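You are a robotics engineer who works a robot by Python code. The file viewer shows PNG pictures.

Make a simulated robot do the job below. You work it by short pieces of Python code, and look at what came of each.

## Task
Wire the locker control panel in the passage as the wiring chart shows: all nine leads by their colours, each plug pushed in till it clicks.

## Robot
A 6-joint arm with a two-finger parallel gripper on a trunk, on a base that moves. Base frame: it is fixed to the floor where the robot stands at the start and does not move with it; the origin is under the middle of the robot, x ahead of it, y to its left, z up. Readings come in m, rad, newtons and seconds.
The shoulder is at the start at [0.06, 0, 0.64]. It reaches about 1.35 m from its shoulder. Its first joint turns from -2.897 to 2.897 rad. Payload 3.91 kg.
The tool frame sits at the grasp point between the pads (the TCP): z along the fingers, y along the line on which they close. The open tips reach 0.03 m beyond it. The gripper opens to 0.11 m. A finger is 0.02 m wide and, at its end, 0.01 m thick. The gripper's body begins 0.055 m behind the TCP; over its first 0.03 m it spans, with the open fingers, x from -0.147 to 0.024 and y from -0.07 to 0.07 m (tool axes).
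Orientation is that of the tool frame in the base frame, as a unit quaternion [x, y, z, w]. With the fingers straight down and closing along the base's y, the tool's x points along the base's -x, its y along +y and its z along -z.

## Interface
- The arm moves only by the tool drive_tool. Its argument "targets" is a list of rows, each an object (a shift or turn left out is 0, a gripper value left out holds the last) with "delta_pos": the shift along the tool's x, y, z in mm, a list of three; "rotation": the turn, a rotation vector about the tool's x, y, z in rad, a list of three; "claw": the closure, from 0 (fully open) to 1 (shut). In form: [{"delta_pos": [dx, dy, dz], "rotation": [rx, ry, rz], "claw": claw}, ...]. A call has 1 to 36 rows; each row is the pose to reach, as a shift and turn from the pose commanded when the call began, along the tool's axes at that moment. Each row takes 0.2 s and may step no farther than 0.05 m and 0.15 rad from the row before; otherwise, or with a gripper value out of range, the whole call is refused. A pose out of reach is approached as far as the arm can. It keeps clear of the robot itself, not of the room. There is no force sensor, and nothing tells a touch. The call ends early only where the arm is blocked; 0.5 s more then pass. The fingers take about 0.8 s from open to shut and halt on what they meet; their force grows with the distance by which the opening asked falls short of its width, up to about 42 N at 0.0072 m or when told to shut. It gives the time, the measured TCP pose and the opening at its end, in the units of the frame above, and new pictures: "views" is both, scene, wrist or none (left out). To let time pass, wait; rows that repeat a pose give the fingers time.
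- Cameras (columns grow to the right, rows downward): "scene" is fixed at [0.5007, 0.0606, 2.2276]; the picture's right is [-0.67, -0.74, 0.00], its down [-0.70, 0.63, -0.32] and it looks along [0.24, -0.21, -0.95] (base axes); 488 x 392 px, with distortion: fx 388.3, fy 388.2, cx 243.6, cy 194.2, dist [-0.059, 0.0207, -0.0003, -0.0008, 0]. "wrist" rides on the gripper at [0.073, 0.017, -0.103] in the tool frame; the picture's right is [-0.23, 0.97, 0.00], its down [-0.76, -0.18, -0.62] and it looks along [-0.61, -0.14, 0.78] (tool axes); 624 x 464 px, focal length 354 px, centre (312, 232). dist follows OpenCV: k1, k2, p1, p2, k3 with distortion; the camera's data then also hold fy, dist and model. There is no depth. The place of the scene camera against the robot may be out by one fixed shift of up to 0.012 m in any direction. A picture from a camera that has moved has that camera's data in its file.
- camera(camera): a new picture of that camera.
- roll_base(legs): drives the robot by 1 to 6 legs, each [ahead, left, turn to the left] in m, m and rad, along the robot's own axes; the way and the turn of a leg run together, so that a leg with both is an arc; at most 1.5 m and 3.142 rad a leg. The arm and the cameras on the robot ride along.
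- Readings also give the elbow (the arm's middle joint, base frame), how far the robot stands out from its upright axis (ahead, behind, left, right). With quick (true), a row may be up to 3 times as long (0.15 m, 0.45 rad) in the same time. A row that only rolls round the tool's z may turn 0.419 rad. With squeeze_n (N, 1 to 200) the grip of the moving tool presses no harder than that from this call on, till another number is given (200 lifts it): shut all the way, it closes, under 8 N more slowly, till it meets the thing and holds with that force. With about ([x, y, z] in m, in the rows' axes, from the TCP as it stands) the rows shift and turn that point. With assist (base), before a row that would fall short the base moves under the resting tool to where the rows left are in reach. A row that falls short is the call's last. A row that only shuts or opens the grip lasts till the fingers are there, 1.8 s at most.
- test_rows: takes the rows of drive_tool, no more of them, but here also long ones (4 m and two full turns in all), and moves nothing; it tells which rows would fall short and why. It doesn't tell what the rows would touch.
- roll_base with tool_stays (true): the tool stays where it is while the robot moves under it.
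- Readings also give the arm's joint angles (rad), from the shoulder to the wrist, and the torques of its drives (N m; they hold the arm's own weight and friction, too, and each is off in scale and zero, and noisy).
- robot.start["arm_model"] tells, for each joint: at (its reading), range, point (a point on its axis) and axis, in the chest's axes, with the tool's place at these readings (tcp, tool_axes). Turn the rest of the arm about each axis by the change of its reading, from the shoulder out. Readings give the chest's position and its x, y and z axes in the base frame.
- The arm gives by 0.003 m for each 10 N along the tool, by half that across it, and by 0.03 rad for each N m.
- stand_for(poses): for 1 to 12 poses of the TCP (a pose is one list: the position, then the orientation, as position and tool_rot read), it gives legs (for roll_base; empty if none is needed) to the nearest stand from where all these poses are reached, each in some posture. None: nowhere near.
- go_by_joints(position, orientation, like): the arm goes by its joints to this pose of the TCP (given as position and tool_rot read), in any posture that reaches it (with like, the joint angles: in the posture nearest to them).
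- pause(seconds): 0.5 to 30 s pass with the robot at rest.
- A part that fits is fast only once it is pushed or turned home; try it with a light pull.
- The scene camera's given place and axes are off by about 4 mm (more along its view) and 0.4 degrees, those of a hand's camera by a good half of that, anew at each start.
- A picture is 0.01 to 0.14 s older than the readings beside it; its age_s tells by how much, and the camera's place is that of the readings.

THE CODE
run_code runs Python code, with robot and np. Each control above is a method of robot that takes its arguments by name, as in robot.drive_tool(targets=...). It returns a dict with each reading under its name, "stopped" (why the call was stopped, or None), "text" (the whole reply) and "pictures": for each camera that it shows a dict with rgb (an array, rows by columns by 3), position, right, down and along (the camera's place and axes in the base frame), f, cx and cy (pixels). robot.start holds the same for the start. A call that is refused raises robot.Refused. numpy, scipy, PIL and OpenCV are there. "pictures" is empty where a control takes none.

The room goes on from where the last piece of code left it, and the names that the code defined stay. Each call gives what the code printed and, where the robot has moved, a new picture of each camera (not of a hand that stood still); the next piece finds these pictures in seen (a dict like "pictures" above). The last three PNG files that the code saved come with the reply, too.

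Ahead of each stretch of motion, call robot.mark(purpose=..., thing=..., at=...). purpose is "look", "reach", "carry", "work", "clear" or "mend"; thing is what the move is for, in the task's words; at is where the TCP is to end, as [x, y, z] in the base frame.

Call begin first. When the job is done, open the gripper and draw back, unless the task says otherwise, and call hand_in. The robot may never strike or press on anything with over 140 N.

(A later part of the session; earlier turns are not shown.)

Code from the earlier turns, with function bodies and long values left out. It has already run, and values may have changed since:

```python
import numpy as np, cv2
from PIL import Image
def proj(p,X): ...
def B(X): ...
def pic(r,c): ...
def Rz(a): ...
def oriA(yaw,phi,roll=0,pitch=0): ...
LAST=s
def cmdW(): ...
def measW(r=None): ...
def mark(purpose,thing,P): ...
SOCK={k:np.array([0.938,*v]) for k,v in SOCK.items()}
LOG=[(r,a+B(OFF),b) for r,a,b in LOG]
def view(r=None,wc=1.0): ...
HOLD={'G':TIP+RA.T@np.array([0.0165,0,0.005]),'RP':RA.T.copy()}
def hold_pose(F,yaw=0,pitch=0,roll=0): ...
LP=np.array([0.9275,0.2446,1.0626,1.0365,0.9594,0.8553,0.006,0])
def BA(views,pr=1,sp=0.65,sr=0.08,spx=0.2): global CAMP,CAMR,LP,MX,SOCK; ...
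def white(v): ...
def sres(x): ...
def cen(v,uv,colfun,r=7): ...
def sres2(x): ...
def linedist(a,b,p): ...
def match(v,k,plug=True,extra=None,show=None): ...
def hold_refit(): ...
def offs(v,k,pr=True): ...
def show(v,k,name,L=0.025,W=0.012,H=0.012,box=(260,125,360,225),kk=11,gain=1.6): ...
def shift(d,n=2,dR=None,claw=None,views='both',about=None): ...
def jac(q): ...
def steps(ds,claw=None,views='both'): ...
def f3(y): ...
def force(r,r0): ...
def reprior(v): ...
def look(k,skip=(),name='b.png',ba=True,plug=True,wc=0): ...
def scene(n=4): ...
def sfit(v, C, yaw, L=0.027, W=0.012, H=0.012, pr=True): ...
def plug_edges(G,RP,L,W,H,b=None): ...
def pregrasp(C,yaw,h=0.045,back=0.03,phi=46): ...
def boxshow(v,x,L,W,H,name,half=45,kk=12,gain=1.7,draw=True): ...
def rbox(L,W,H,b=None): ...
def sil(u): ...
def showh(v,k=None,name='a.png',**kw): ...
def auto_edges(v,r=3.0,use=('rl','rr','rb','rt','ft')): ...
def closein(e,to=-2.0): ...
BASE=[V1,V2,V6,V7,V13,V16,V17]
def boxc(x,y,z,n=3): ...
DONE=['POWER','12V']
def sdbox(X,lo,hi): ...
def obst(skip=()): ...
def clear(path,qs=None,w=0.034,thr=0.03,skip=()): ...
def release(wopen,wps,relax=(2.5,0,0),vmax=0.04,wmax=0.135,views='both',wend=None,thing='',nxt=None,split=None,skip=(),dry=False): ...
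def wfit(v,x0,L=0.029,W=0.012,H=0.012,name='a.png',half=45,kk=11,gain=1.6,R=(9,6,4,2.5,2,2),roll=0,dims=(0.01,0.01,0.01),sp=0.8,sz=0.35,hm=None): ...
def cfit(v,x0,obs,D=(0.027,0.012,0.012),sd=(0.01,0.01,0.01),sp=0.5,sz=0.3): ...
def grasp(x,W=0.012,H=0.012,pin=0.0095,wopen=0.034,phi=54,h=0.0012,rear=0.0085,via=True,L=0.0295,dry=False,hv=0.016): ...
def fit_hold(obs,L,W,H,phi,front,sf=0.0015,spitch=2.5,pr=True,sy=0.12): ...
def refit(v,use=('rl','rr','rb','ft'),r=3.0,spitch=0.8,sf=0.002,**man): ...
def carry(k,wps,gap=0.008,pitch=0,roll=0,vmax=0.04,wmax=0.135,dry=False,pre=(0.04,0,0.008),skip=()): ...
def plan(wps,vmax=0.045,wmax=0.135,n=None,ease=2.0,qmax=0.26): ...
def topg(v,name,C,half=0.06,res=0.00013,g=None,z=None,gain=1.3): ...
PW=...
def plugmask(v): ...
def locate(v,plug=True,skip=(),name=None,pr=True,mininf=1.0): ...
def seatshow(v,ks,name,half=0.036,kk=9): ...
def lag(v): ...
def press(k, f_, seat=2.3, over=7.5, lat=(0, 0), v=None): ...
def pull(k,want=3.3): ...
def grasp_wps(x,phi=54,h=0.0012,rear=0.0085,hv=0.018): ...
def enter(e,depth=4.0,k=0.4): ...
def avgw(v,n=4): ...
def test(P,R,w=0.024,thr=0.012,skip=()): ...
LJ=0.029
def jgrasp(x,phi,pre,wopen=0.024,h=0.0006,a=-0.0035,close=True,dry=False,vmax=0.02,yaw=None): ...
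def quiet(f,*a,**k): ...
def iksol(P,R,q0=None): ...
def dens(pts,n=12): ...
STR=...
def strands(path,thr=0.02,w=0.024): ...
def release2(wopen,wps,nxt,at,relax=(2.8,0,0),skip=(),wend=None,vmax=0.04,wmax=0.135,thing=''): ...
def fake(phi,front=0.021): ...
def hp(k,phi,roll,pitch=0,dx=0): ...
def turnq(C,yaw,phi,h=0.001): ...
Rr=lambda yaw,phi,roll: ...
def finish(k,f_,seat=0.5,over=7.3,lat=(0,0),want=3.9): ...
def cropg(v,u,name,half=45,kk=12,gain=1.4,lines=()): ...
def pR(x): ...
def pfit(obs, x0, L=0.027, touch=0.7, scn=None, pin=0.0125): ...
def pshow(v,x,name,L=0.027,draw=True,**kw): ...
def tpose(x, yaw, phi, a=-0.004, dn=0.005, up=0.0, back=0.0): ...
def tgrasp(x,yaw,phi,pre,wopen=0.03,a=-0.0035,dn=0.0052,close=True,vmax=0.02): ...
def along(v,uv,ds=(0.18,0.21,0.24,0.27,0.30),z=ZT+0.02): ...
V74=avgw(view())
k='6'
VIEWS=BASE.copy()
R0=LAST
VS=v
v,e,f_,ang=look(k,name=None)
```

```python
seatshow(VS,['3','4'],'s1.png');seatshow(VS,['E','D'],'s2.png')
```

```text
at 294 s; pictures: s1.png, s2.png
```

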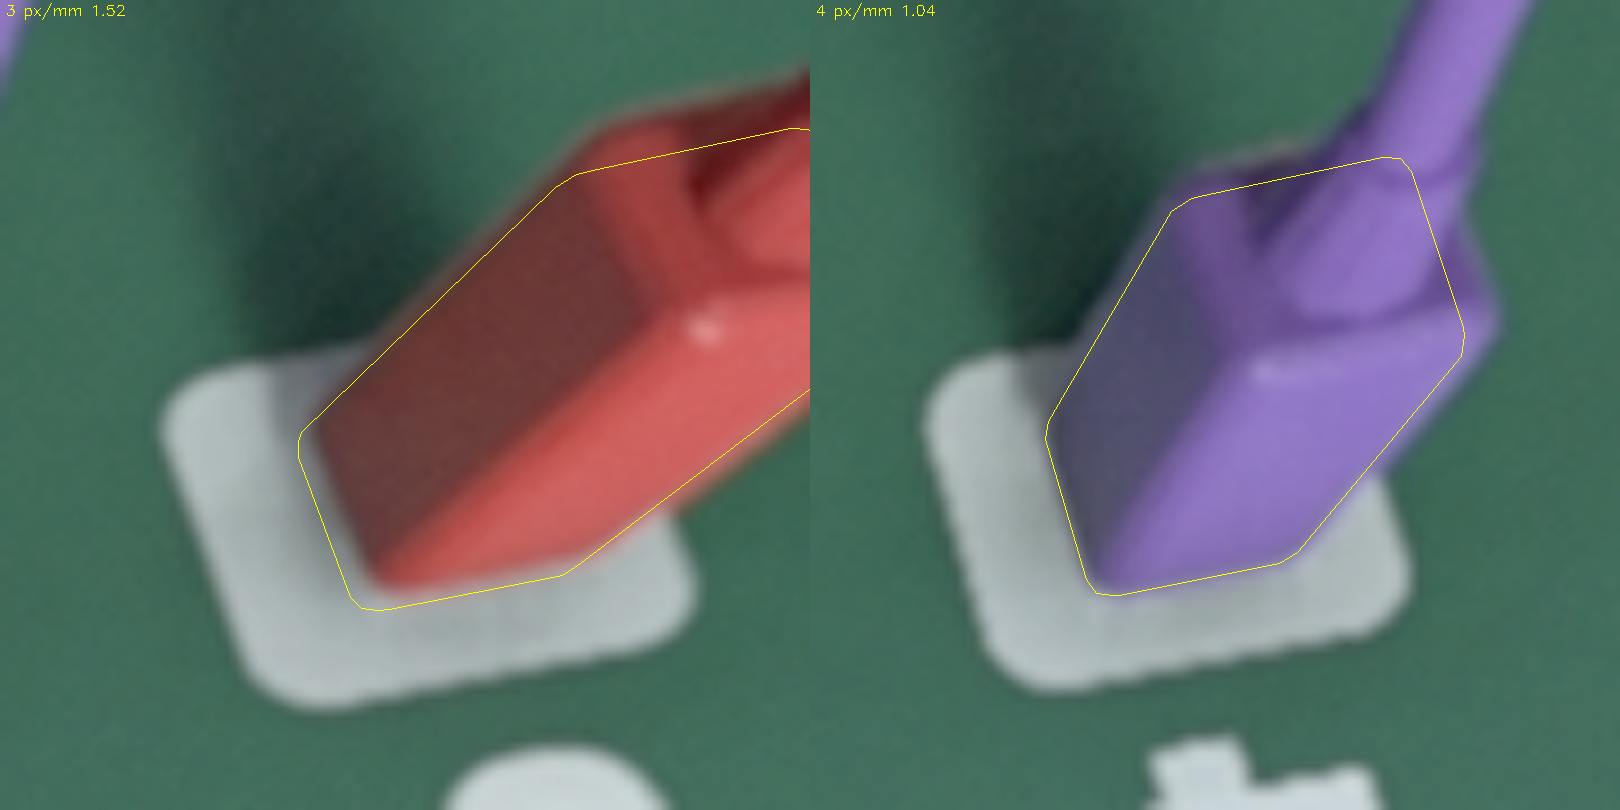

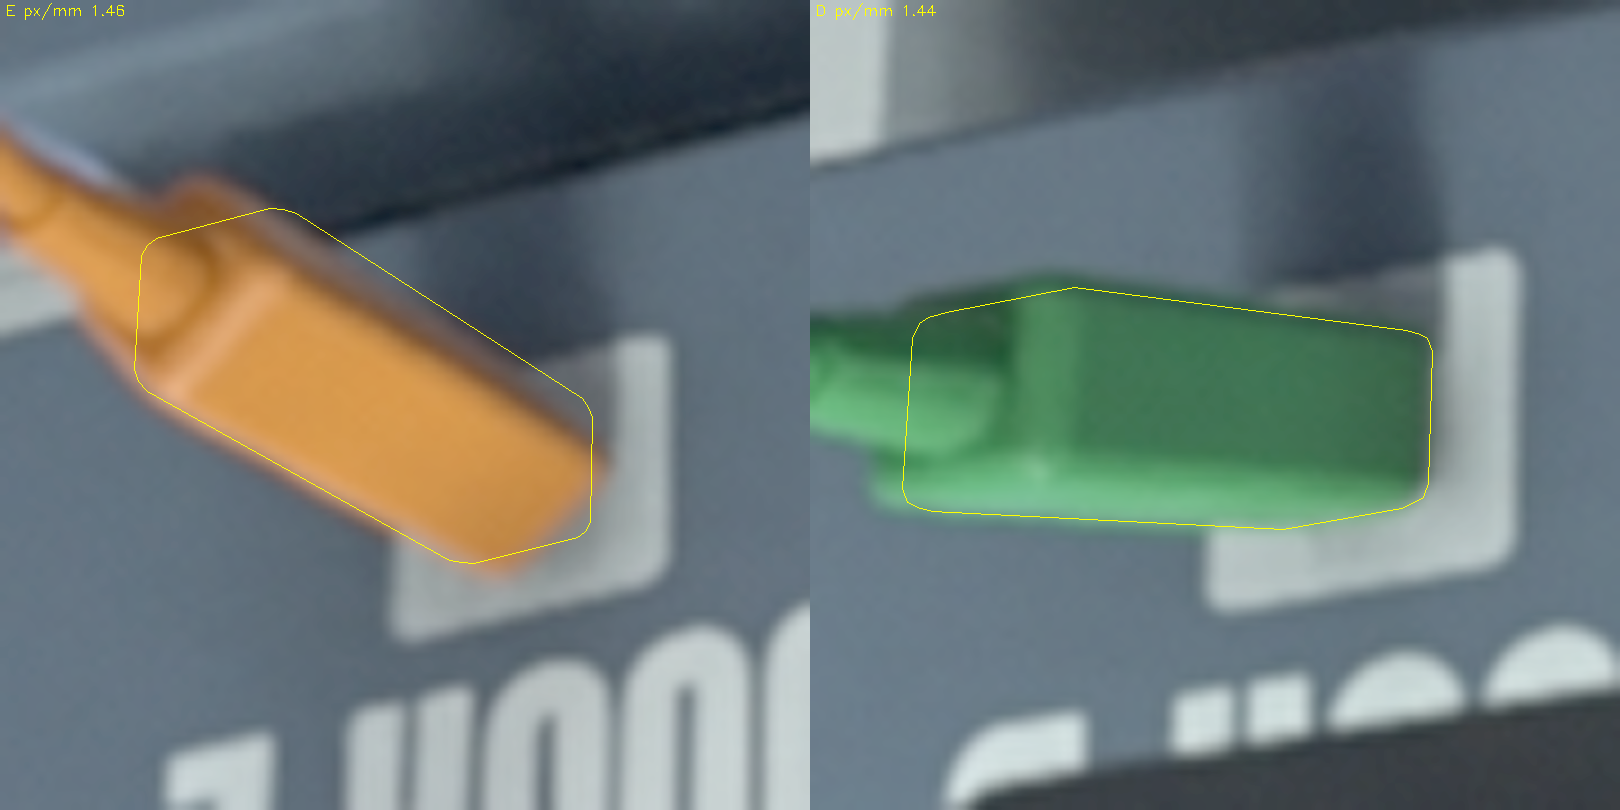

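```python
print(PW)
for i,l in enumerate(LOG):
    r=l[0]
    if 'wrist' in r['pictures']:
        P,R=measW(r)
        if P[0]>0.82: print(i,'t %.0f'%r['t'],np.round(P,4),'w %.4f'%r['width'],end=' | ')
```

```text
{'POWER': (0.012, 0.012), '12V': (0.012, 0.012), 'ROUTER': (0.015, 0.013), 'NET': (0.015, 0.013), 'READER': (0.016, 0.0105), 'SCAN': (0.016, 0.0105), '1': (0.011, 0.011), '2': (0.011, 0.011), '3': (0.011, 0.011), '4': (0.011, 0.011), '5': (0.011, 0.011), '6': (0.011, 0.011), 'A': (0.011, 0.011), 'B': (0.011, 0.011), 'C': (0.011, 0.011), 'D': (0.011, 0.011), 'E': (0.011, 0.011), 'F': (0.011, 0.011)}
6 t 18 [0.8691 0.3551 0.876 ] w 0.0119 | 7 t 19 [0.8791 0.3606 0.8762] w 0.0119 | 8 t 21 [0.8857 0.36   0.8757] w 0.0119 | 9 t 22 [0.8862 0.3606 0.876 ] w 0.0119 | 10 t 23 [0.8865 0.3607 0.8763] w 0.0119 | 11 t 24 [0.8861 0.3604 0.8757] w 0.0119 | 15 t 36 [0.8632 0.336  0.9819] w 0.0119 | 16 t 37 [0.8724 0.3327 0.9816] w 0.0119 | 17 t 38 [0.8786 0.3343 0.9829] w 0.0119 | 18 t 39 [0.8825 0.3347 0.982 ] w 0.0119 | 19 t 40 [0.8842 0.3338 0.9828] w 0.0118 | 20 t 41 [0.8854 0.3347 0.9809] w 0.0118 | 23 t 52 [0.869  0.1295 0.8771] w 0.0148 | 24 t 53 [0.8791 0.1289 0.8773] w 0.0148 | 25 t 54 [0.8839 0.1288 0.878 ] w 0.0148 | 26 t 56 [0.889  0.1288 0.8782] w 0.0148 | 27 t 57 [0.8883 0.1302 0.8766] w 0.0148 | 30 t 67 [0.868  0.1558 0.9819] w 0.0148 | 31 t 69 [0.8822 0.1527 0.9847] w 0.0148 | 32 t 70 [0.8888 0.1527 0.9832] w 0.0147 | 33 t 71 [0.8893 0.1541 0.9848] w 0.0147 | 34 t 72 [0.8892 0.1542 0.9823] w 0.0147 | 37 t 82 [0.8646 0.2443 0.8773] w 0.0157 | 38 t 83 [0.8808 0.2448 0.8803] w 0.0157 | 39 t 84 [0.8796 0.2439 0.8794] w 0.0157 | 40 t 85 [0.8826 0.2446 0.879 ] w 0.0157 | 41 t 86 [0.8887 0.2438 0.8797] w 0.0157 | 42 t 87 [0.8876 0.2447 0.8785] w 0.0157 | 45 t 97 [0.8723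 0.246  0.9827] w 0.0158 | 46 t 98 [0.8827 0.2439 0.9831] w 0.0158 | 47 t 100 [0.8884 0.2447 0.9831] w 0.0157 | 48 t 101 [0.887  0.2436 0.9823] w 0.0157 | 50 t 106 [0.8204 0.1789 0.856 ] w 0.0279 | 51 t 108 [0.8446 0.1617 0.8131] w 0.0106 | 52 t 110 [0.8537 0.1527 0.8107] w 0.0217 | 53 t 110 [0.8531 0.1525 0.8109] w 0.0109 | 54 t 113 [0.8736 0.3088 1.0611] w 0.0109 | 55 t 115 [0.8845 0.3068 1.0643] w 0.0109 | 56 t 116 [0.8879 0.306  1.0645] w 0.0109 | 57 t 117 [0.892  0.3073 1.0636] w 0.0109 | 58 t 118 [0.8945 0.3074 1.0654] w 0.0111 | 59 t 119 [0.8927 0.3064 1.0629] w 0.0108 | 63 t 129 [ 0.8734 -0.002   1.0898] w 0.0109 | 64 t 131 [ 0.8872 -0.0002  1.0897] w 0.0109 | 65 t 133 [ 0.8961 -0.0009  1.0914] w 0.0109 | 66 t 134 [ 0.8959 -0.0004  1.0902] w 0.0107 | 67 t 139 [ 0.8331 -0.0503  0.8511] w 0.0266 | 68 t 140 [ 0.8282 -0.0271  0.8094] w 0.0108 | 69 t 145 [0.8667 0.2257 1.061 ] w 0.0108 | 70 t 147 [0.8801 0.2239 1.0606] w 0.0107 | 71 t 149 [0.89   0.2237 1.062 ] w 0.0107 | 72 t 150 [0.8899 0.2236 1.0615] w 0.0107 | 74 t 155 [0.8421 0.0056 0.8115] w 0.0108 | 75 t 158 [ 0.8665 -0.0132  0.8943] w 0.0108 | 76 t 159 [ 0.8797 -0.0132  0.8939] w 0.0108 | 77 t 161 [ 0.8904 -0.0133  0.8963] w 0.0108 | 78 t 162 [ 0.8893 -0.0133  0.8945] w 0.0108 | 79 t 162 [ 0.889  -0.0131  0.8943] w 0.0108 | 82 t 174 [0.8725 0.1808 1.0629] w 0.0108 | 83 t 176 [0.889  0.1811 1.0631] w 0.0108 | 84 t 178 [0.8941 0.1814 1.063 ] w 0.0108 | 85 t 180 [0.894  0.181  1.0632] w 0.0108 | 88 t 193 [0.8598 0.4888 0.8984] w 0.0108 | 89 t 195 [0.8731 0.489  0.8952] w 0.0108 | 90 t 197 [0.8842 0.491  0.8943] w 0.0107 | 91 t 198 [0.8836 0.4896 0.8948] w 0.0107 | 94 t 212 [0.8712 0.3476 1.0645] w 0.0107 | 95 t 214 [0.8858 0.3498 1.0649] w 0.0106 | 96 t 215 [0.8949 0.3499 1.0647] w 0.0106 | 97 t 216 [0.8938 0.3479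 1.0641] w 0.0106 | 100 t 228 [0.8617 0.4884 0.9916] w 0.0109 | 101 t 230 [0.876  0.4892 0.9913] w 0.0104 | 102 t 232 [0.8861 0.4896 0.9917] w 0.0104 | 103 t 233 [0.8854 0.4904 0.9912] w 0.0104 | 107 t 251 [ 0.8758 -0.0186  0.9825] w 0.0108 | 108 t 253 [ 0.8901 -0.0196  0.983 ] w 0.0108 | 109 t 254 [ 0.8968 -0.0209  0.9835] w 0.0108 | 110 t 255 [ 0.8961 -0.0199  0.9837] w 0.0108 | 113 t 267 [0.8711 0.266  1.0638] w 0.0110 | 114 t 269 [0.89   0.2668 1.0621] w 0.0110 | 115 t 270 [0.8958 0.2661 1.0627] w 0.0105 | 116 t 272 [0.8922 0.2657 1.0616] w 0.0105 | 121 t 289 [0.8724 0.139  1.0611] w 0.0105 | 122 t 291 [0.89   0.1385 1.064 ] w 0.0105 | 123 t 292 [0.8971 0.1397 1.0645] w 0.0105 | 124 t 294 [0.8952 0.1396 1.0633] w 0.0105 |
at 294 s; pictures: none, as the robot has not moved
```

```python
def oldview(i,done):
    global DONE
    sv=list(DONE);DONE[:]=done
    v=view(LOG[i][0],1);quiet(locate,v,True);quiet(BA,BASE+[v]);DONE[:]=sv;return v
def seat2(items,name,kk=12,hh=32):
    ims=[]
    for v,k in items:
        w,h=PW.get(k,(.011,.011));u=proj(v,B(SOCK[k]-[0.004,0,0]))
        x0,y0=int(np.clip(u[0]-hh,0,624-2*hh)),int(np.clip(u[1]-hh,0,464-2*hh))
        c=cv2.resize(v['rgb'][y0:y0+2*hh,x0:x0+2*hh],None,fx=kk,fy=kk,interpolation=cv2.INTER_CUBIC);c=(255*(c/255.)**(1/1.6)).astype(np.uint8)
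        for g,col in((0,(255,255,0)),(0.002,(0,255,255))):
            Lk=0.028
            X=SOCK[k]+(rbox(Lk,w,h)+[-Lk/2-g,0,0])@Rz(np.degrees(LP[6])).T
            cv2.polylines(c,[np.round((sil(proj(v,B(X)))[0]-[x0,y0]+.5)*kk).astype(np.int32)],True,col,1)
        cv2.putText(c,k+' px/mm %.2f'%np.linalg.norm(proj(v,B(SOCK[k]))-proj(v,B(SOCK[k]-[0.001,0,0]))),(5,15),0,0.5,(255,255,0));ims.append(c)
    Image.fromarray(np.hstack(ims)).save(name)
VKEEP=VIEWS
v113=oldview(113,DONE[:-2]);v82=oldview(82,DONE[:DONE.index('5')]);v94=oldview(94,DONE[:DONE.index('1')]);v121=oldview(121,DONE[:-1])
seat2([(v121,'3'),(v121,'4')],'s1.png');seat2([(v113,'1'),(v113,'5')],'s2.png');seat2([(v82,'2'),(v94,'4')],'s3.png')
```

```text
at 294 s; pictures: s1.png, s2.png, s3.png
```

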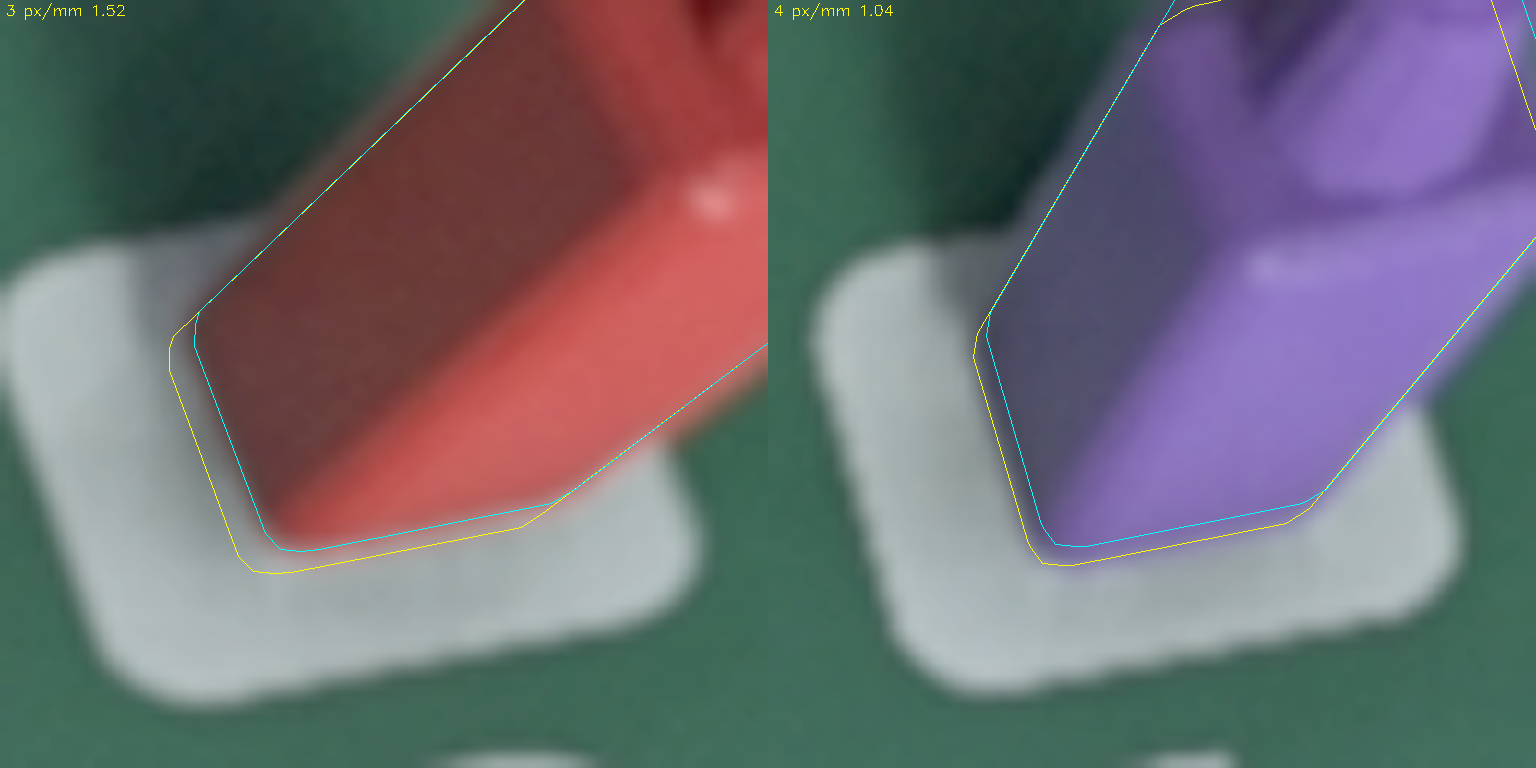

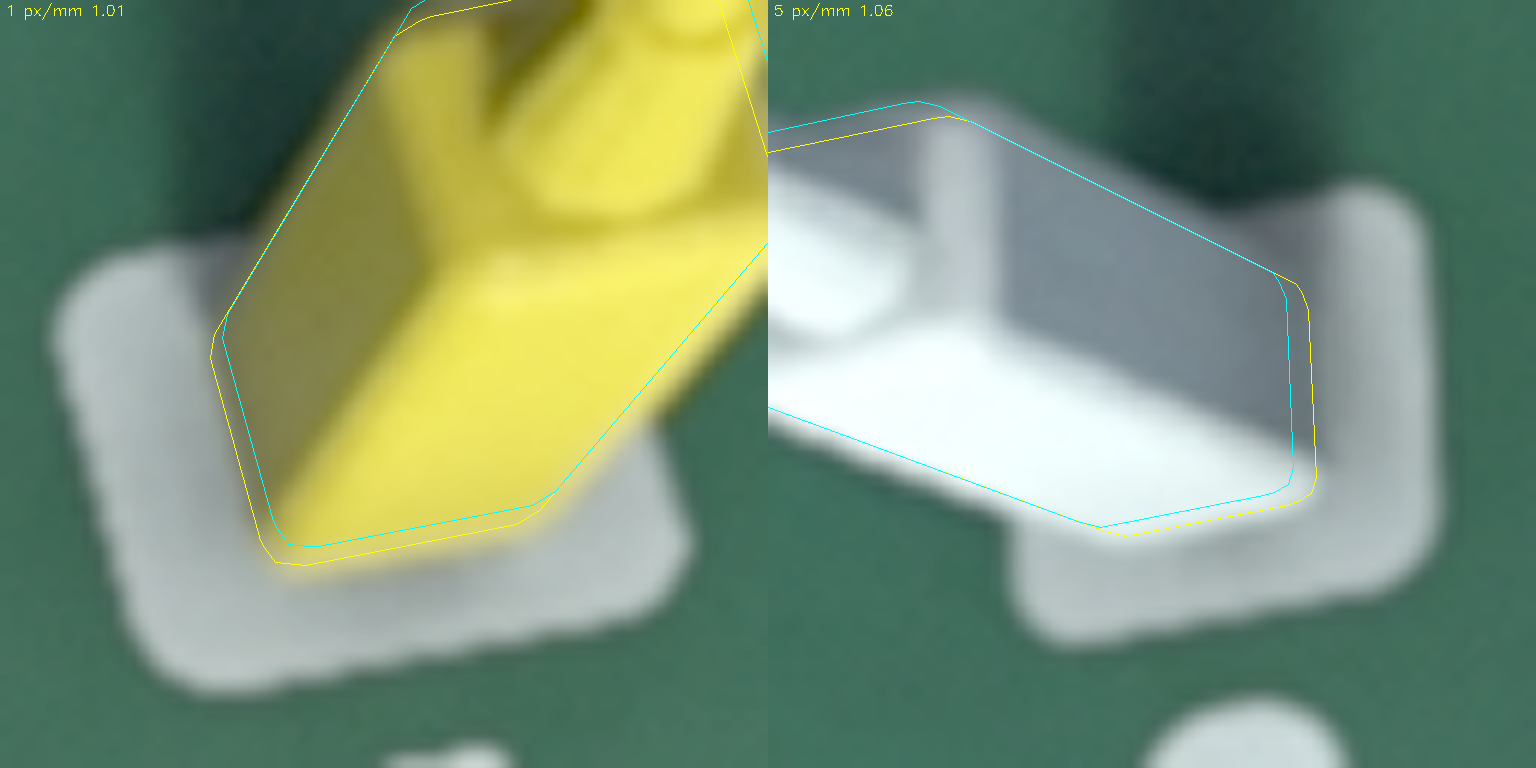

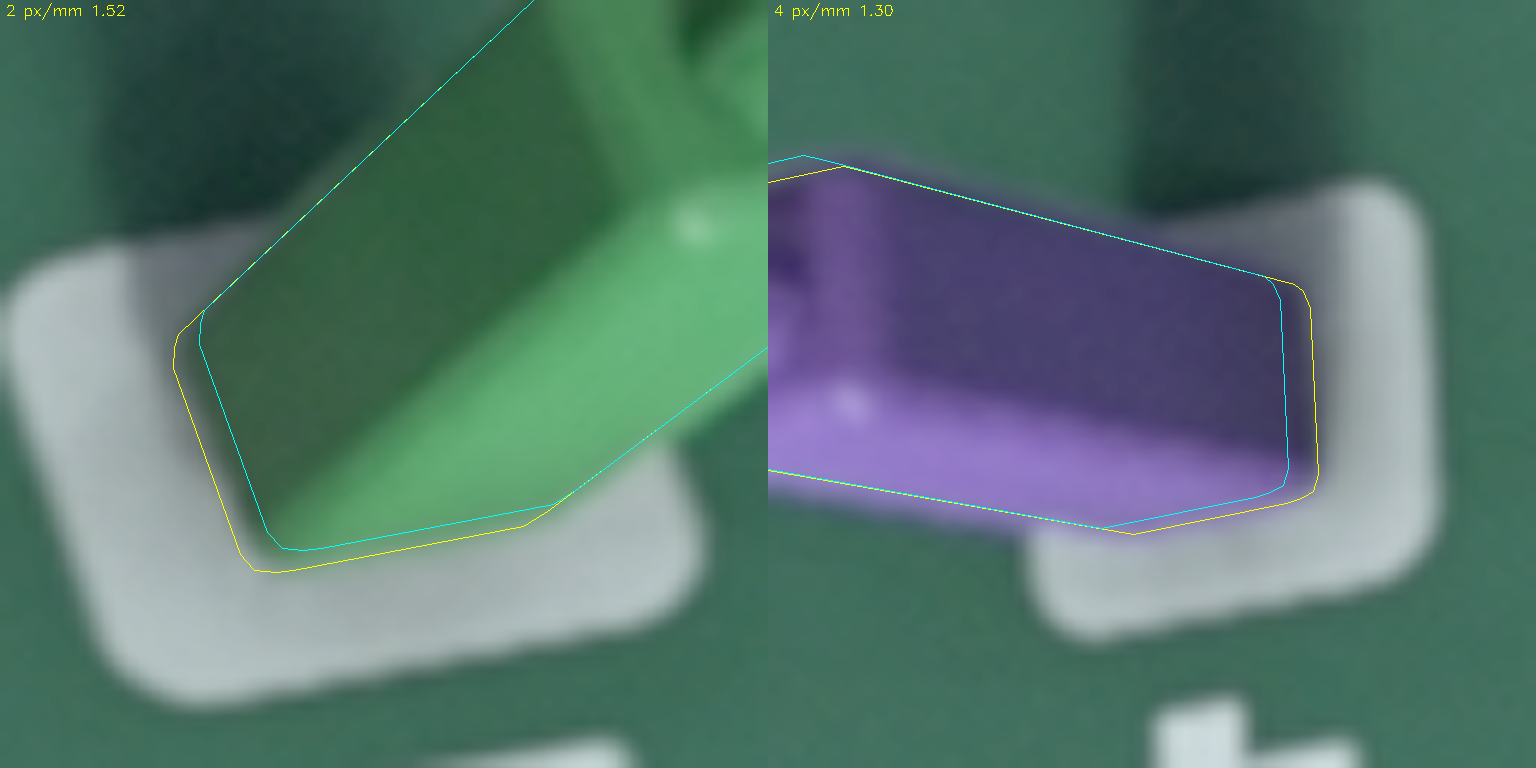

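```python
VIEWS=VKEEP
HO=dict(HOLD)
HOLD.update(G=np.array([-0.01,0.0001,0.038]),RP=oriA(0,37.5).T,pin=0.014,phi=37.5,L=LJ,W=0.011,H=0.011,front=0.0204)
STR['orange6']=dens([(0.885,0.14,1.036),(0.835,0.13,1.0),(0.775,0.145,0.87)])
YAW=np.degrees(LP[6])
Ps,Rs=hold_pose(SOCK['3']+[-0.0012,0,0.0],YAW,0,0);print(Ps)
P,R=cmdW()
wps=[(P+[-0.028,0.004,0.022],R),(Ps+[-0.030,-0.03,0.026],Rs),(Ps+[-0.012,0,0.010],Rs)]
pa=release(0.024,wps,relax=(3.6,0,0),skip=['6','3'],dry=True,vmax=0.03);strands(pa,0.02)
for p,_ in pa: print(np.round(p,4))
```

```text
[0.8949 0.2652 1.0607]
rows 10 min margin 1.070 max dq 0.05 end [ 0.0821  0.2547  0.      1.3427 -0.2437  0.9297  0.4073]
clear [(4.9, 'fingers', 'board', 0), (9.5, 'fingers', 'plug 4', 8), (10.2, 'gopro', 'box', 0), (12.1, 'fingers', 'plug 5', 0), (12.4, 'fingers', 'plug 2', 9)]
strands [(9, 'fingers', 'red3', 8), (11, 'fingers', 'orange6', 3), (13, 'fingers', 'purple4', 8), (17, 'fingers', 'green2', 9), (18, 'fingers', 'white5', 3)]
[0.8961 0.1384 1.0641]
[0.8961 0.1384 1.0641]
[0.8907 0.1384 1.0678]
[0.8745 0.1396 1.079 ]
[0.8645 0.159  1.0864]
[0.8646 0.189  1.0866]
[0.8648 0.219  1.0867]
[0.8686 0.2473 1.0834]
[0.8792 0.2609 1.074 ]
[0.8829 0.2652 1.0707]
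at 294 s; pictures: none, as the robot has not moved
```

```python
wps=[(P+[-0.028,0.004,0.022],R),(Ps+[-0.028,-0.014,0.026],Rs),(Ps+[-0.012,0,0.010],Rs)]
mark('mend','red lead plug in socket 3 (stands 1 mm proud)',Ps)
release(0.024,wps,relax=(3.6,0,0),skip=['6','3'],vmax=0.03)
VIEWS=BASE.copy();k='3'
v,e,f_,ang=look(k,wc=1,name=None);R0=LAST;VS3=v
seat2([(v,'6'),(v,'5')],'s1.png');seat2([(v,'3'),(v,'1')],'s2.png')
```

```text
rows 10 min margin 1.063 max dq 0.05 end [ 0.0821  0.2547  0.      1.3427 -0.2437  0.9297  0.4073]
clear [(4.9, 'fingers', 'board', 0), (10.2, 'gopro', 'box', 0), (11.3, 'fingers', 'plug 4', 8), (12.1, 'fingers', 'plug 5', 0), (12.4, 'fingers', 'plug 2', 9)]
t 296.0 P [0.8819 0.267  1.072 ] err mm [-1.0154  1.7522  1.2799] rot err deg [-0.0938 -0.1669 -0.0979] w 0.0237
1 tpl [-0.4 -1. ] inf 5 bad 0.02; 2 tpl [-0.6 -0.8] inf 5 bad 0.13; 3 tpl [-0.6 -1. ] inf 4 bad 0.05; 5 tpl [-0.5 -1. ] inf 25 bad 0.04; 6 tpl [-0.6 -1. ] inf 9 bad 0.06; 12V tpl [-0.5 -0.9] inf 21 bad 0.09; SCAN tpl [-0.5 -0.9] inf 25 bad 0.13; NET tpl [-0.5 -1. ] inf 19 bad 0.07; ROUTER tpl [-0.7 -1.2] inf 8 bad 0.50 REJ
layout [ 927.1  244.6 1062.6 1036.6  959.6  855.6    6.1    0.4] sd [0.7 0.2 0.3 0.3 0.3 0.3 1.2 0.3]
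mount [ 0.96  1.67  1.2   0.04 -0.08  0.18  0.93] [0.34 0.24 0.61 0.06 0.04 0.05 0.21] chi2 86 217
[ 0.13  0.56  0.78 -0.03  0.02 -0.01] {'1': (-0.1, 0.2), '2': (0.1, -0.2), '3': (0.2, 0.0), '5': (-0.1, 0.0), '6': (0.0, 0.0), '12V': (0.0, -0.1), 'SCAN': (-0.0, -0.0), 'NET': (-0.0, 0.0)}
tau [1.23, -39.41, 0.94, -20.91, -0.15, -1.21, 0.0]
3 tip mm [ 0.24  1.94 11.67] front mm [-13.76   1.94  11.63] yaw,pitch,roll [-0.02 -0.16 -0.1 ] pose-cmd [-0.81  1.95  1.48]
at 296 s; pictures: scene, wrist, s1.png, s2.png
```

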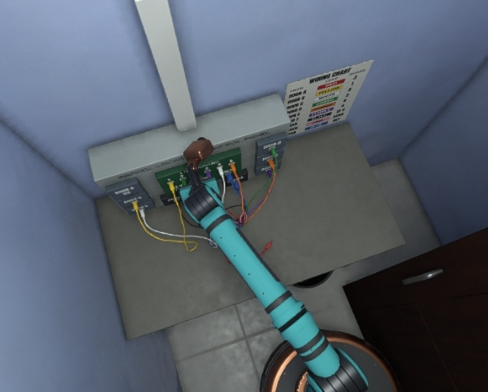

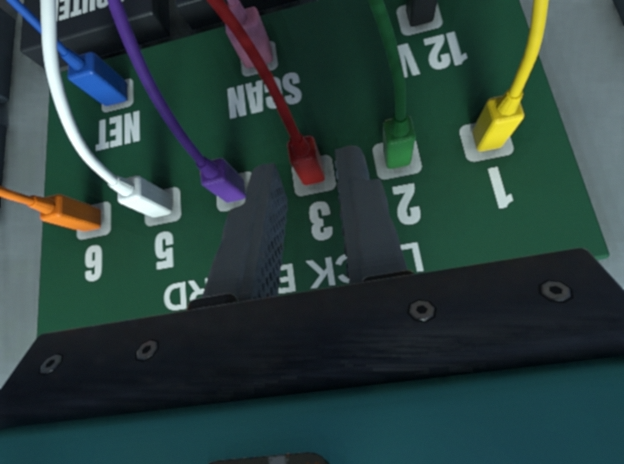

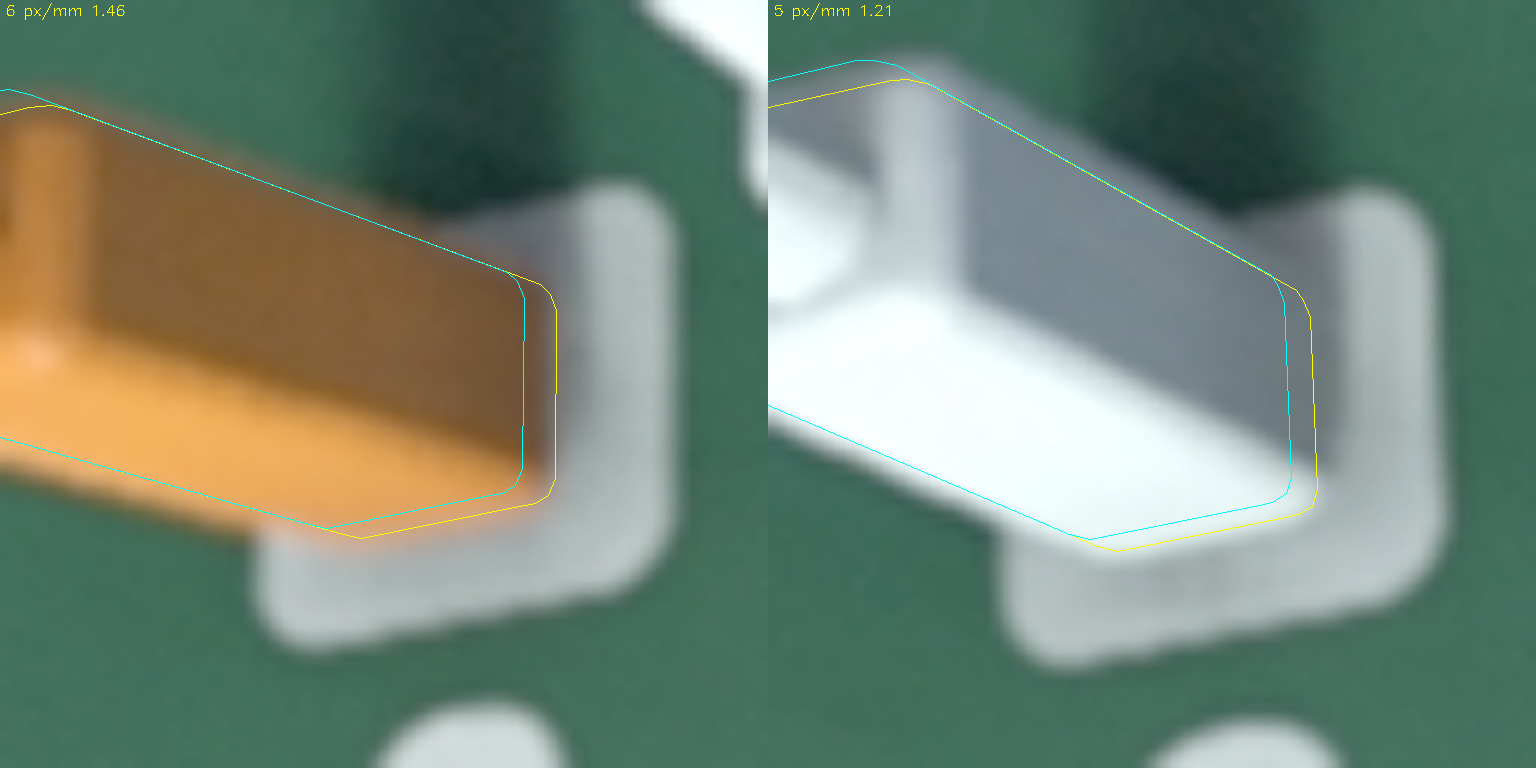

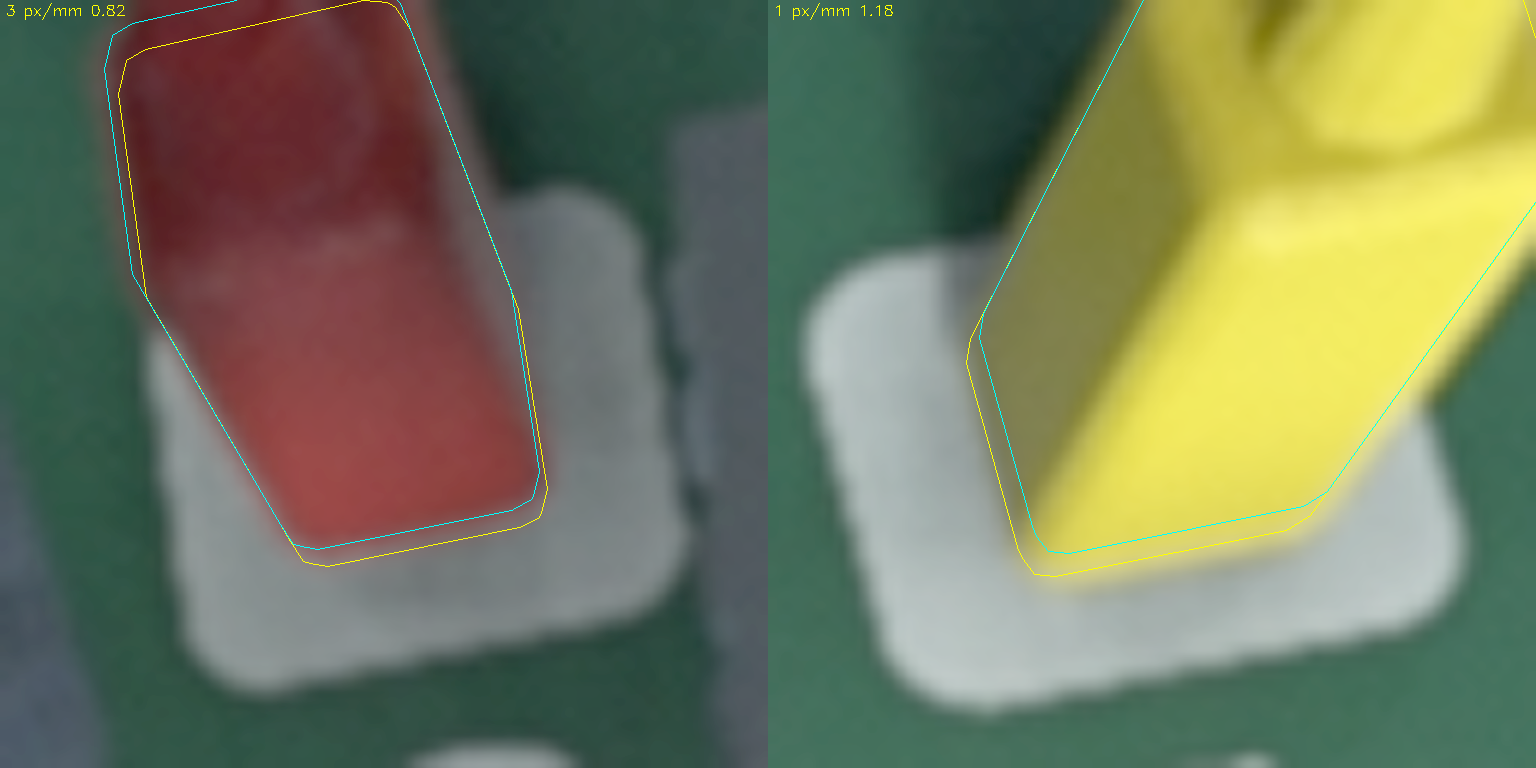

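```python
d=np.array([12.4,-1.2,-11.2])
steps([d*a for a in(0.35,0.7,0.92,1)])
v,e,f_,ang=look(k,name=None);R0=LAST
showh(avgw(v),k,'a.png')
```

```text
t 297.0 P [0.8945 0.2646 1.0603] err mm [-0.8286  0.512   0.7799] rot err deg [-0.0237 -0.1521  0.0445] w 0.0237
1 tpl [ 0.1 -0.5] inf 6 bad 0.02; 2 tpl [ 0.1 -0.3] inf 6 bad 0.06; 3 tpl [-0.1 -0.1] inf 5 bad 0.10; 5 tpl [ 0.1 -0.3] inf 23 bad 0.07; 6 tpl [ 0.1 -0.4] inf 10 bad 0.07; 12V tpl [ 0.  -0.3] inf 21 bad 0.15; SCAN tpl [ 0.1 -0.3] inf 26 bad 0.13; NET tpl [ 0.1 -0.3] inf 22 bad 0.10; ROUTER tpl [-0.1 -0.5] inf 16 bad 0.06
layout [ 927.1  244.6 1062.6 1036.6  959.6  855.6    6.1    0.4] sd [0.7 0.2 0.3 0.3 0.3 0.3 1.2 0.3]
mount [ 1.    1.67  1.15  0.04 -0.08  0.18  0.95] [0.34 0.24 0.59 0.05 0.04 0.05 0.21] chi2 97 235
[-0.03 -0.04  0.25  0.   -0.04 -0.02] {'1': (-0.1, 0.4), '2': (-0.0, -0.1), '3': (0.2, -0.5), '5': (-0.1, 0.0), '6': (-0.0, 0.2), '12V': (0.1, -0.1), 'SCAN': (-0.1, -0.0), 'NET': (-0.1, 0.0), 'ROUTER': (0.1, 0.0)}
tau [0.99, -39.8, -0.27, -19.37, -0.33, -1.18, 0.18]
3 tip mm [12.99  0.01 -0.84] front mm [-1.01 -0.   -0.9 ] yaw,pitch,roll [ 0.06 -0.23  0.  ] pose-cmd [-0.54  1.13  0.12]
at 297 s; pictures: scene, wrist, a.png
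```

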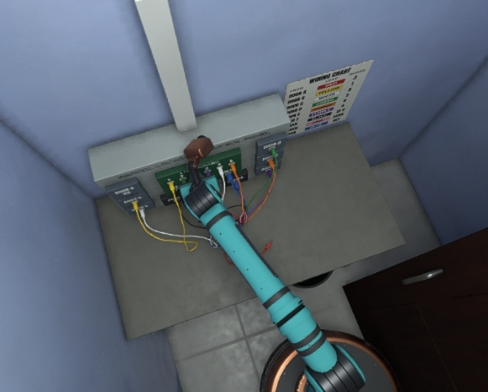

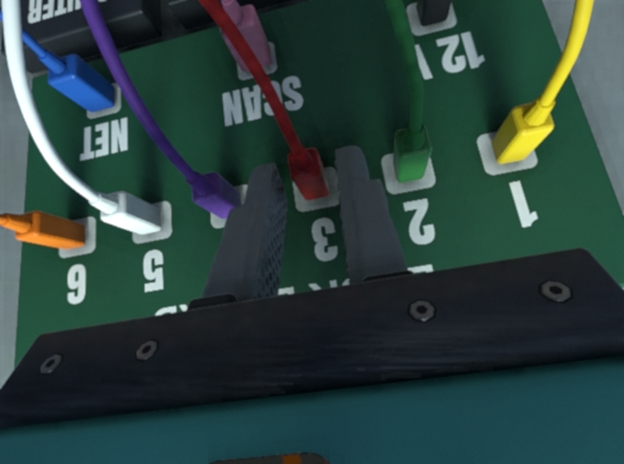

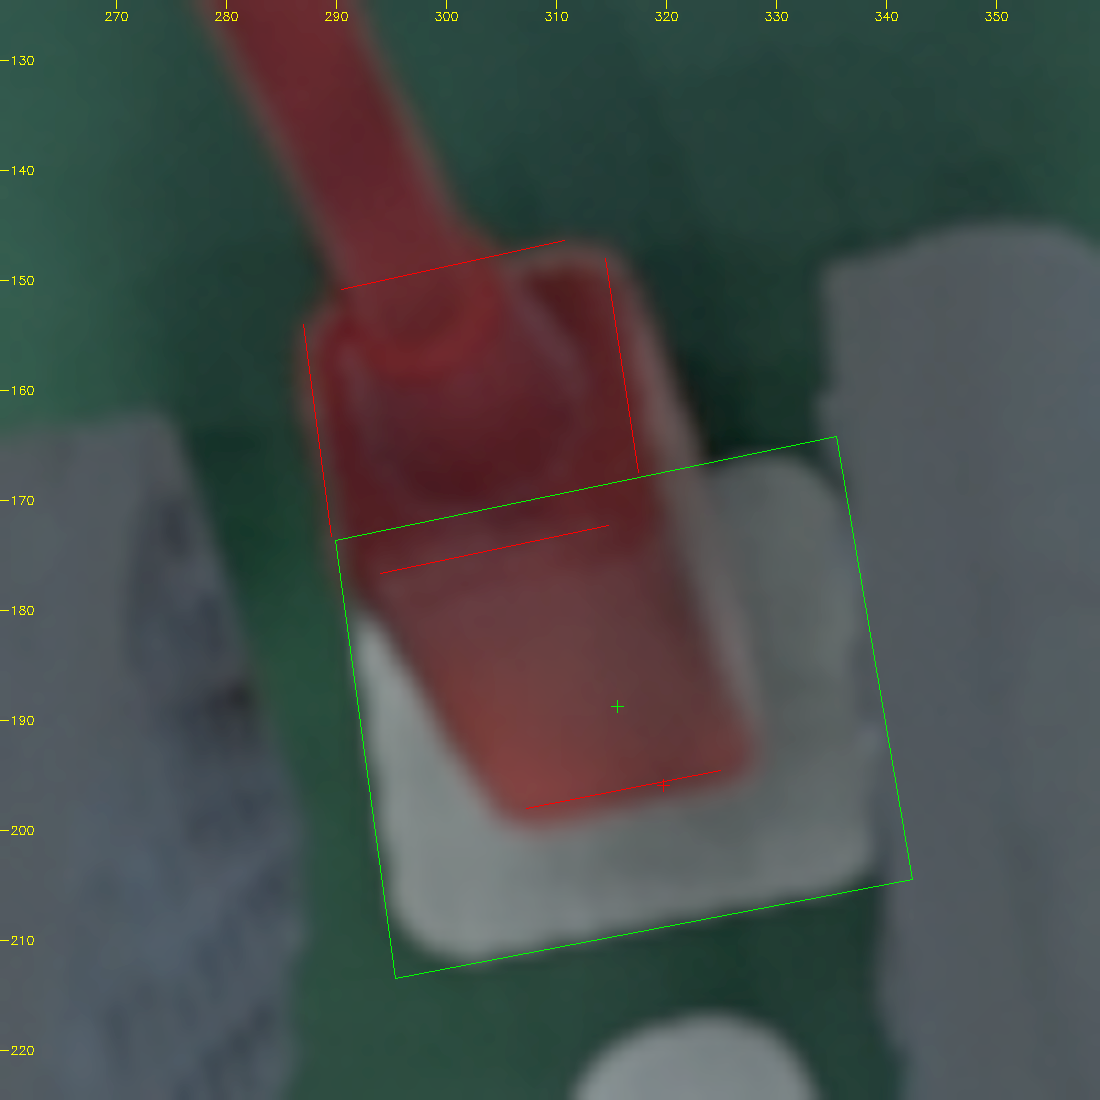

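```python
mark('work','red lead plug pressed home in socket 3',cmdW()[0]+[0.002,0,0])
f0=f_.copy()
steps([(0,0,0)]+[(11.8*a,0,0) for a in(0.22,0.45,0.67,0.87,1)],[1.0]*6)
v,e,f_,ang=look(k,name=None);print('F',np.round(force(LAST,R0),1),'advance mm',np.round(1e3*(f_-f0),2))
showh(avgw(v),k,'a.png')
```

```text
t 298.7 P [0.8965 0.2657 1.0607] err mm [-10.5998   1.5424   1.1799] rot err deg [-0.0528  1.2123  0.0162] w 0.0107
1 tpl [-0.1  0. ] inf 6 bad 0.03; 2 tpl [-0.2  0.2] inf 8 bad 0.10; 4 tpl [-0.9  0.2] inf 3 bad 0.02; 5 tpl [-0.8  0.1] inf 24 bad 0.03; 6 tpl [-1.  0.] inf 9 bad 0.05; 12V tpl [-0.2 -0.2] inf 19 bad 0.16; SCAN tpl [-0.6 -0.3] inf 23 bad 0.14; NET tpl [-1.  -0.3] inf 19 bad 0.10; ROUTER tpl [-1.6 -1.2] inf 17 bad 0.09
layout [ 927.1  244.5 1062.7 1036.6  959.6  855.6    6.1    0.5] sd [0.6 0.2 0.3 0.3 0.3 0.3 1.2 0.3]
mount [ 1.    1.66  1.19  0.04 -0.09  0.18  0.94] [0.33 0.23 0.58 0.05 0.03 0.05 0.21] chi2 111 253
[ 0.55  0.31 -0.36  0.02 -0.06  0.04] {'1': (-0.0, 0.2), '2': (-0.2, -0.1), '4': (0.5, -0.3), '5': (-0.0, -0.0), '6': (-0.1, 0.3), '12V': (0.0, -0.1), 'SCAN': (-0.0, -0.0), 'NET': (-0.1, 0.0), 'ROUTER': (0.2, 0.0)}
tau [5.39, -31.47, 0.2, -27.82, -1.8, -8.07, 0.08]
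3 tip mm [14.71  0.2  -1.53] front mm [ 0.71  0.19 -1.25] yaw,pitch,roll [ 0.02  1.13 -0.1 ] pose-cmd [-10.04   1.31   0.51]
F [-33.   -4.2  -4.9] advance mm [ 1.73  0.19 -0.36]
at 299 s; pictures: scene, wrist, a.png
```

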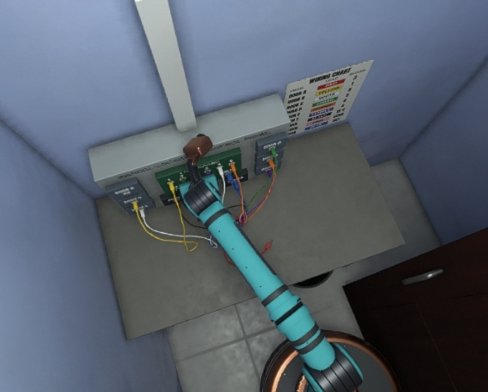

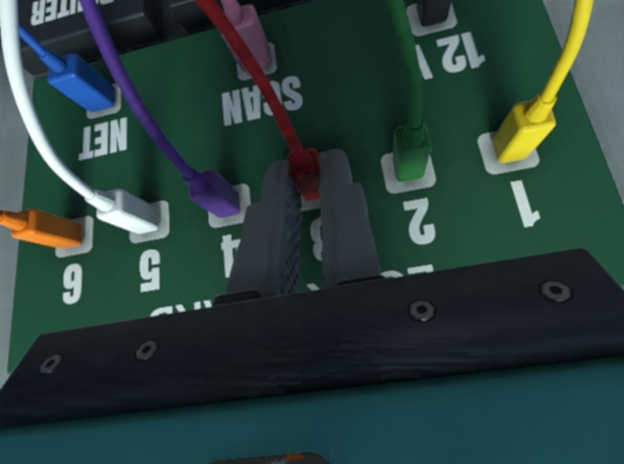

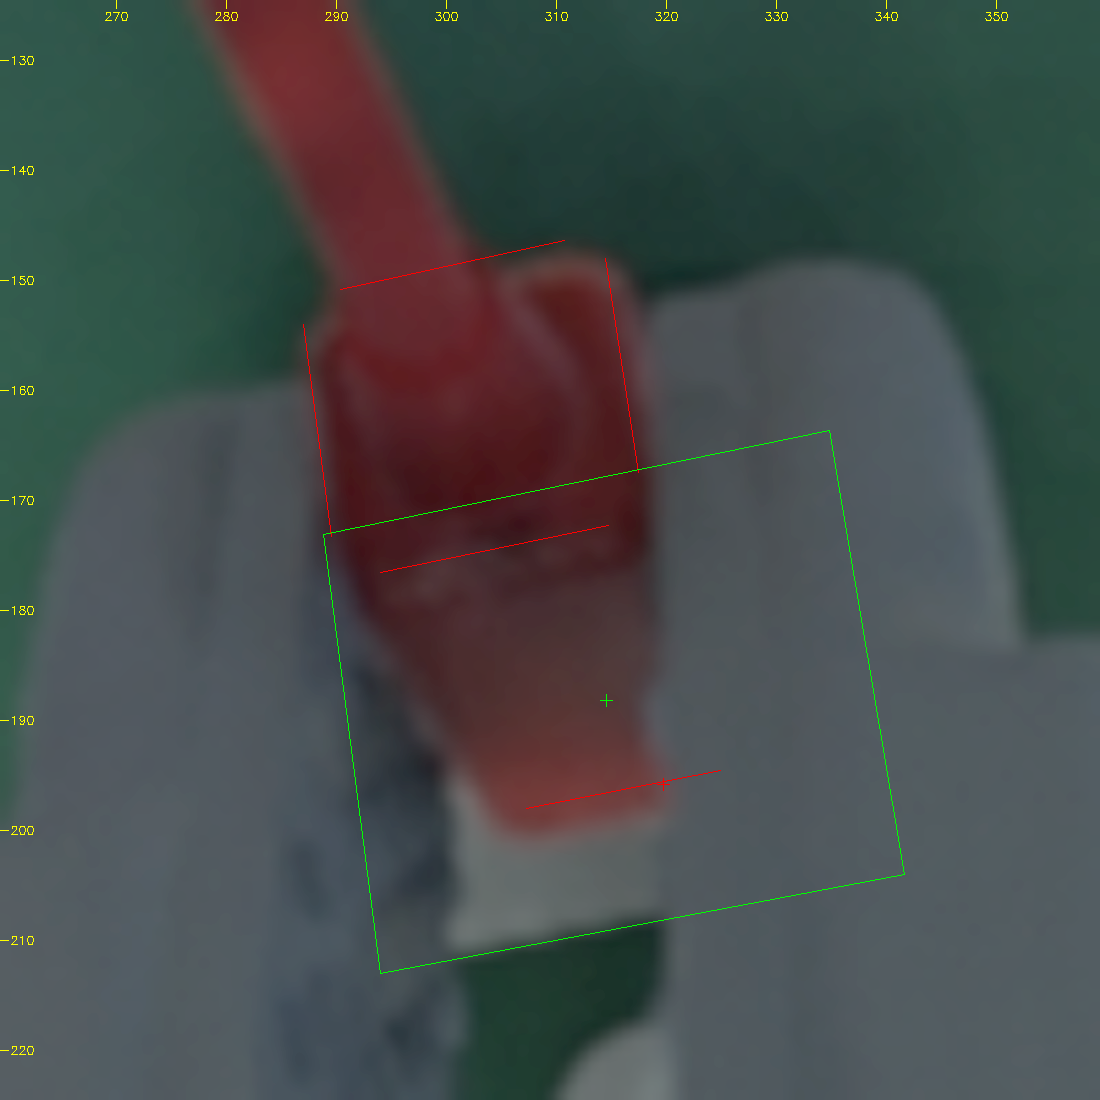

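```python
from scipy.ndimage import map_coordinates
def prof(rgb):
    im=rgb.astype(float);t=np.arange(178,222,0.25);out=[]
    for u in np.arange(-3,3.1,1):
        x=311+u+(t-200)*0.2;y=t-u*0.2
        out.append(np.stack([map_coordinates(im[...,c],[y,x],order=1) for c in range(3)],1))
    return t,np.mean(out,0)
def strip(idx,name):
    ims=[]
    for nm,i in idx:
        rgb=pic(LOG[i][0],'wrist')['rgb'];c=cv2.resize(rgb[170:220,298:324],None,fx=8,fy=8,interpolation=cv2.INTER_CUBIC);c=(255*(c/255.)**(1/1.8)).astype(np.uint8)
        cv2.putText(c,'%s %d'%(nm,i),(5,15),0,0.5,(255,255,0));ims.append(c)
    n=8;ims+= [np.zeros_like(ims[0])]*(-len(ims)%n)
    Image.fromarray(np.vstack([np.hstack(ims[i:i+n]) for i in range(0,len(ims),n)])).save(name)
print(len(LOG))
IDX=[('3 press',115),('3 pull',116),('3 open',126),('3 press2',127),('6 press',123),('6 pull',124),('1 press',96),('1 pull',97),('5 press',84),('5 pull',85),('4 press',71),('4 pull',72),('2 press',58),('2 pull',59),('D press',65),('D pull',66),('F press',77),('F pull',79),('C press',90),('C pull',91),('B press',102),('B pull',103),('E press',109),('E pull',110)]
strip(IDX,'s1.png')
```

```text
128
at 299 s; pictures: s1.png
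```

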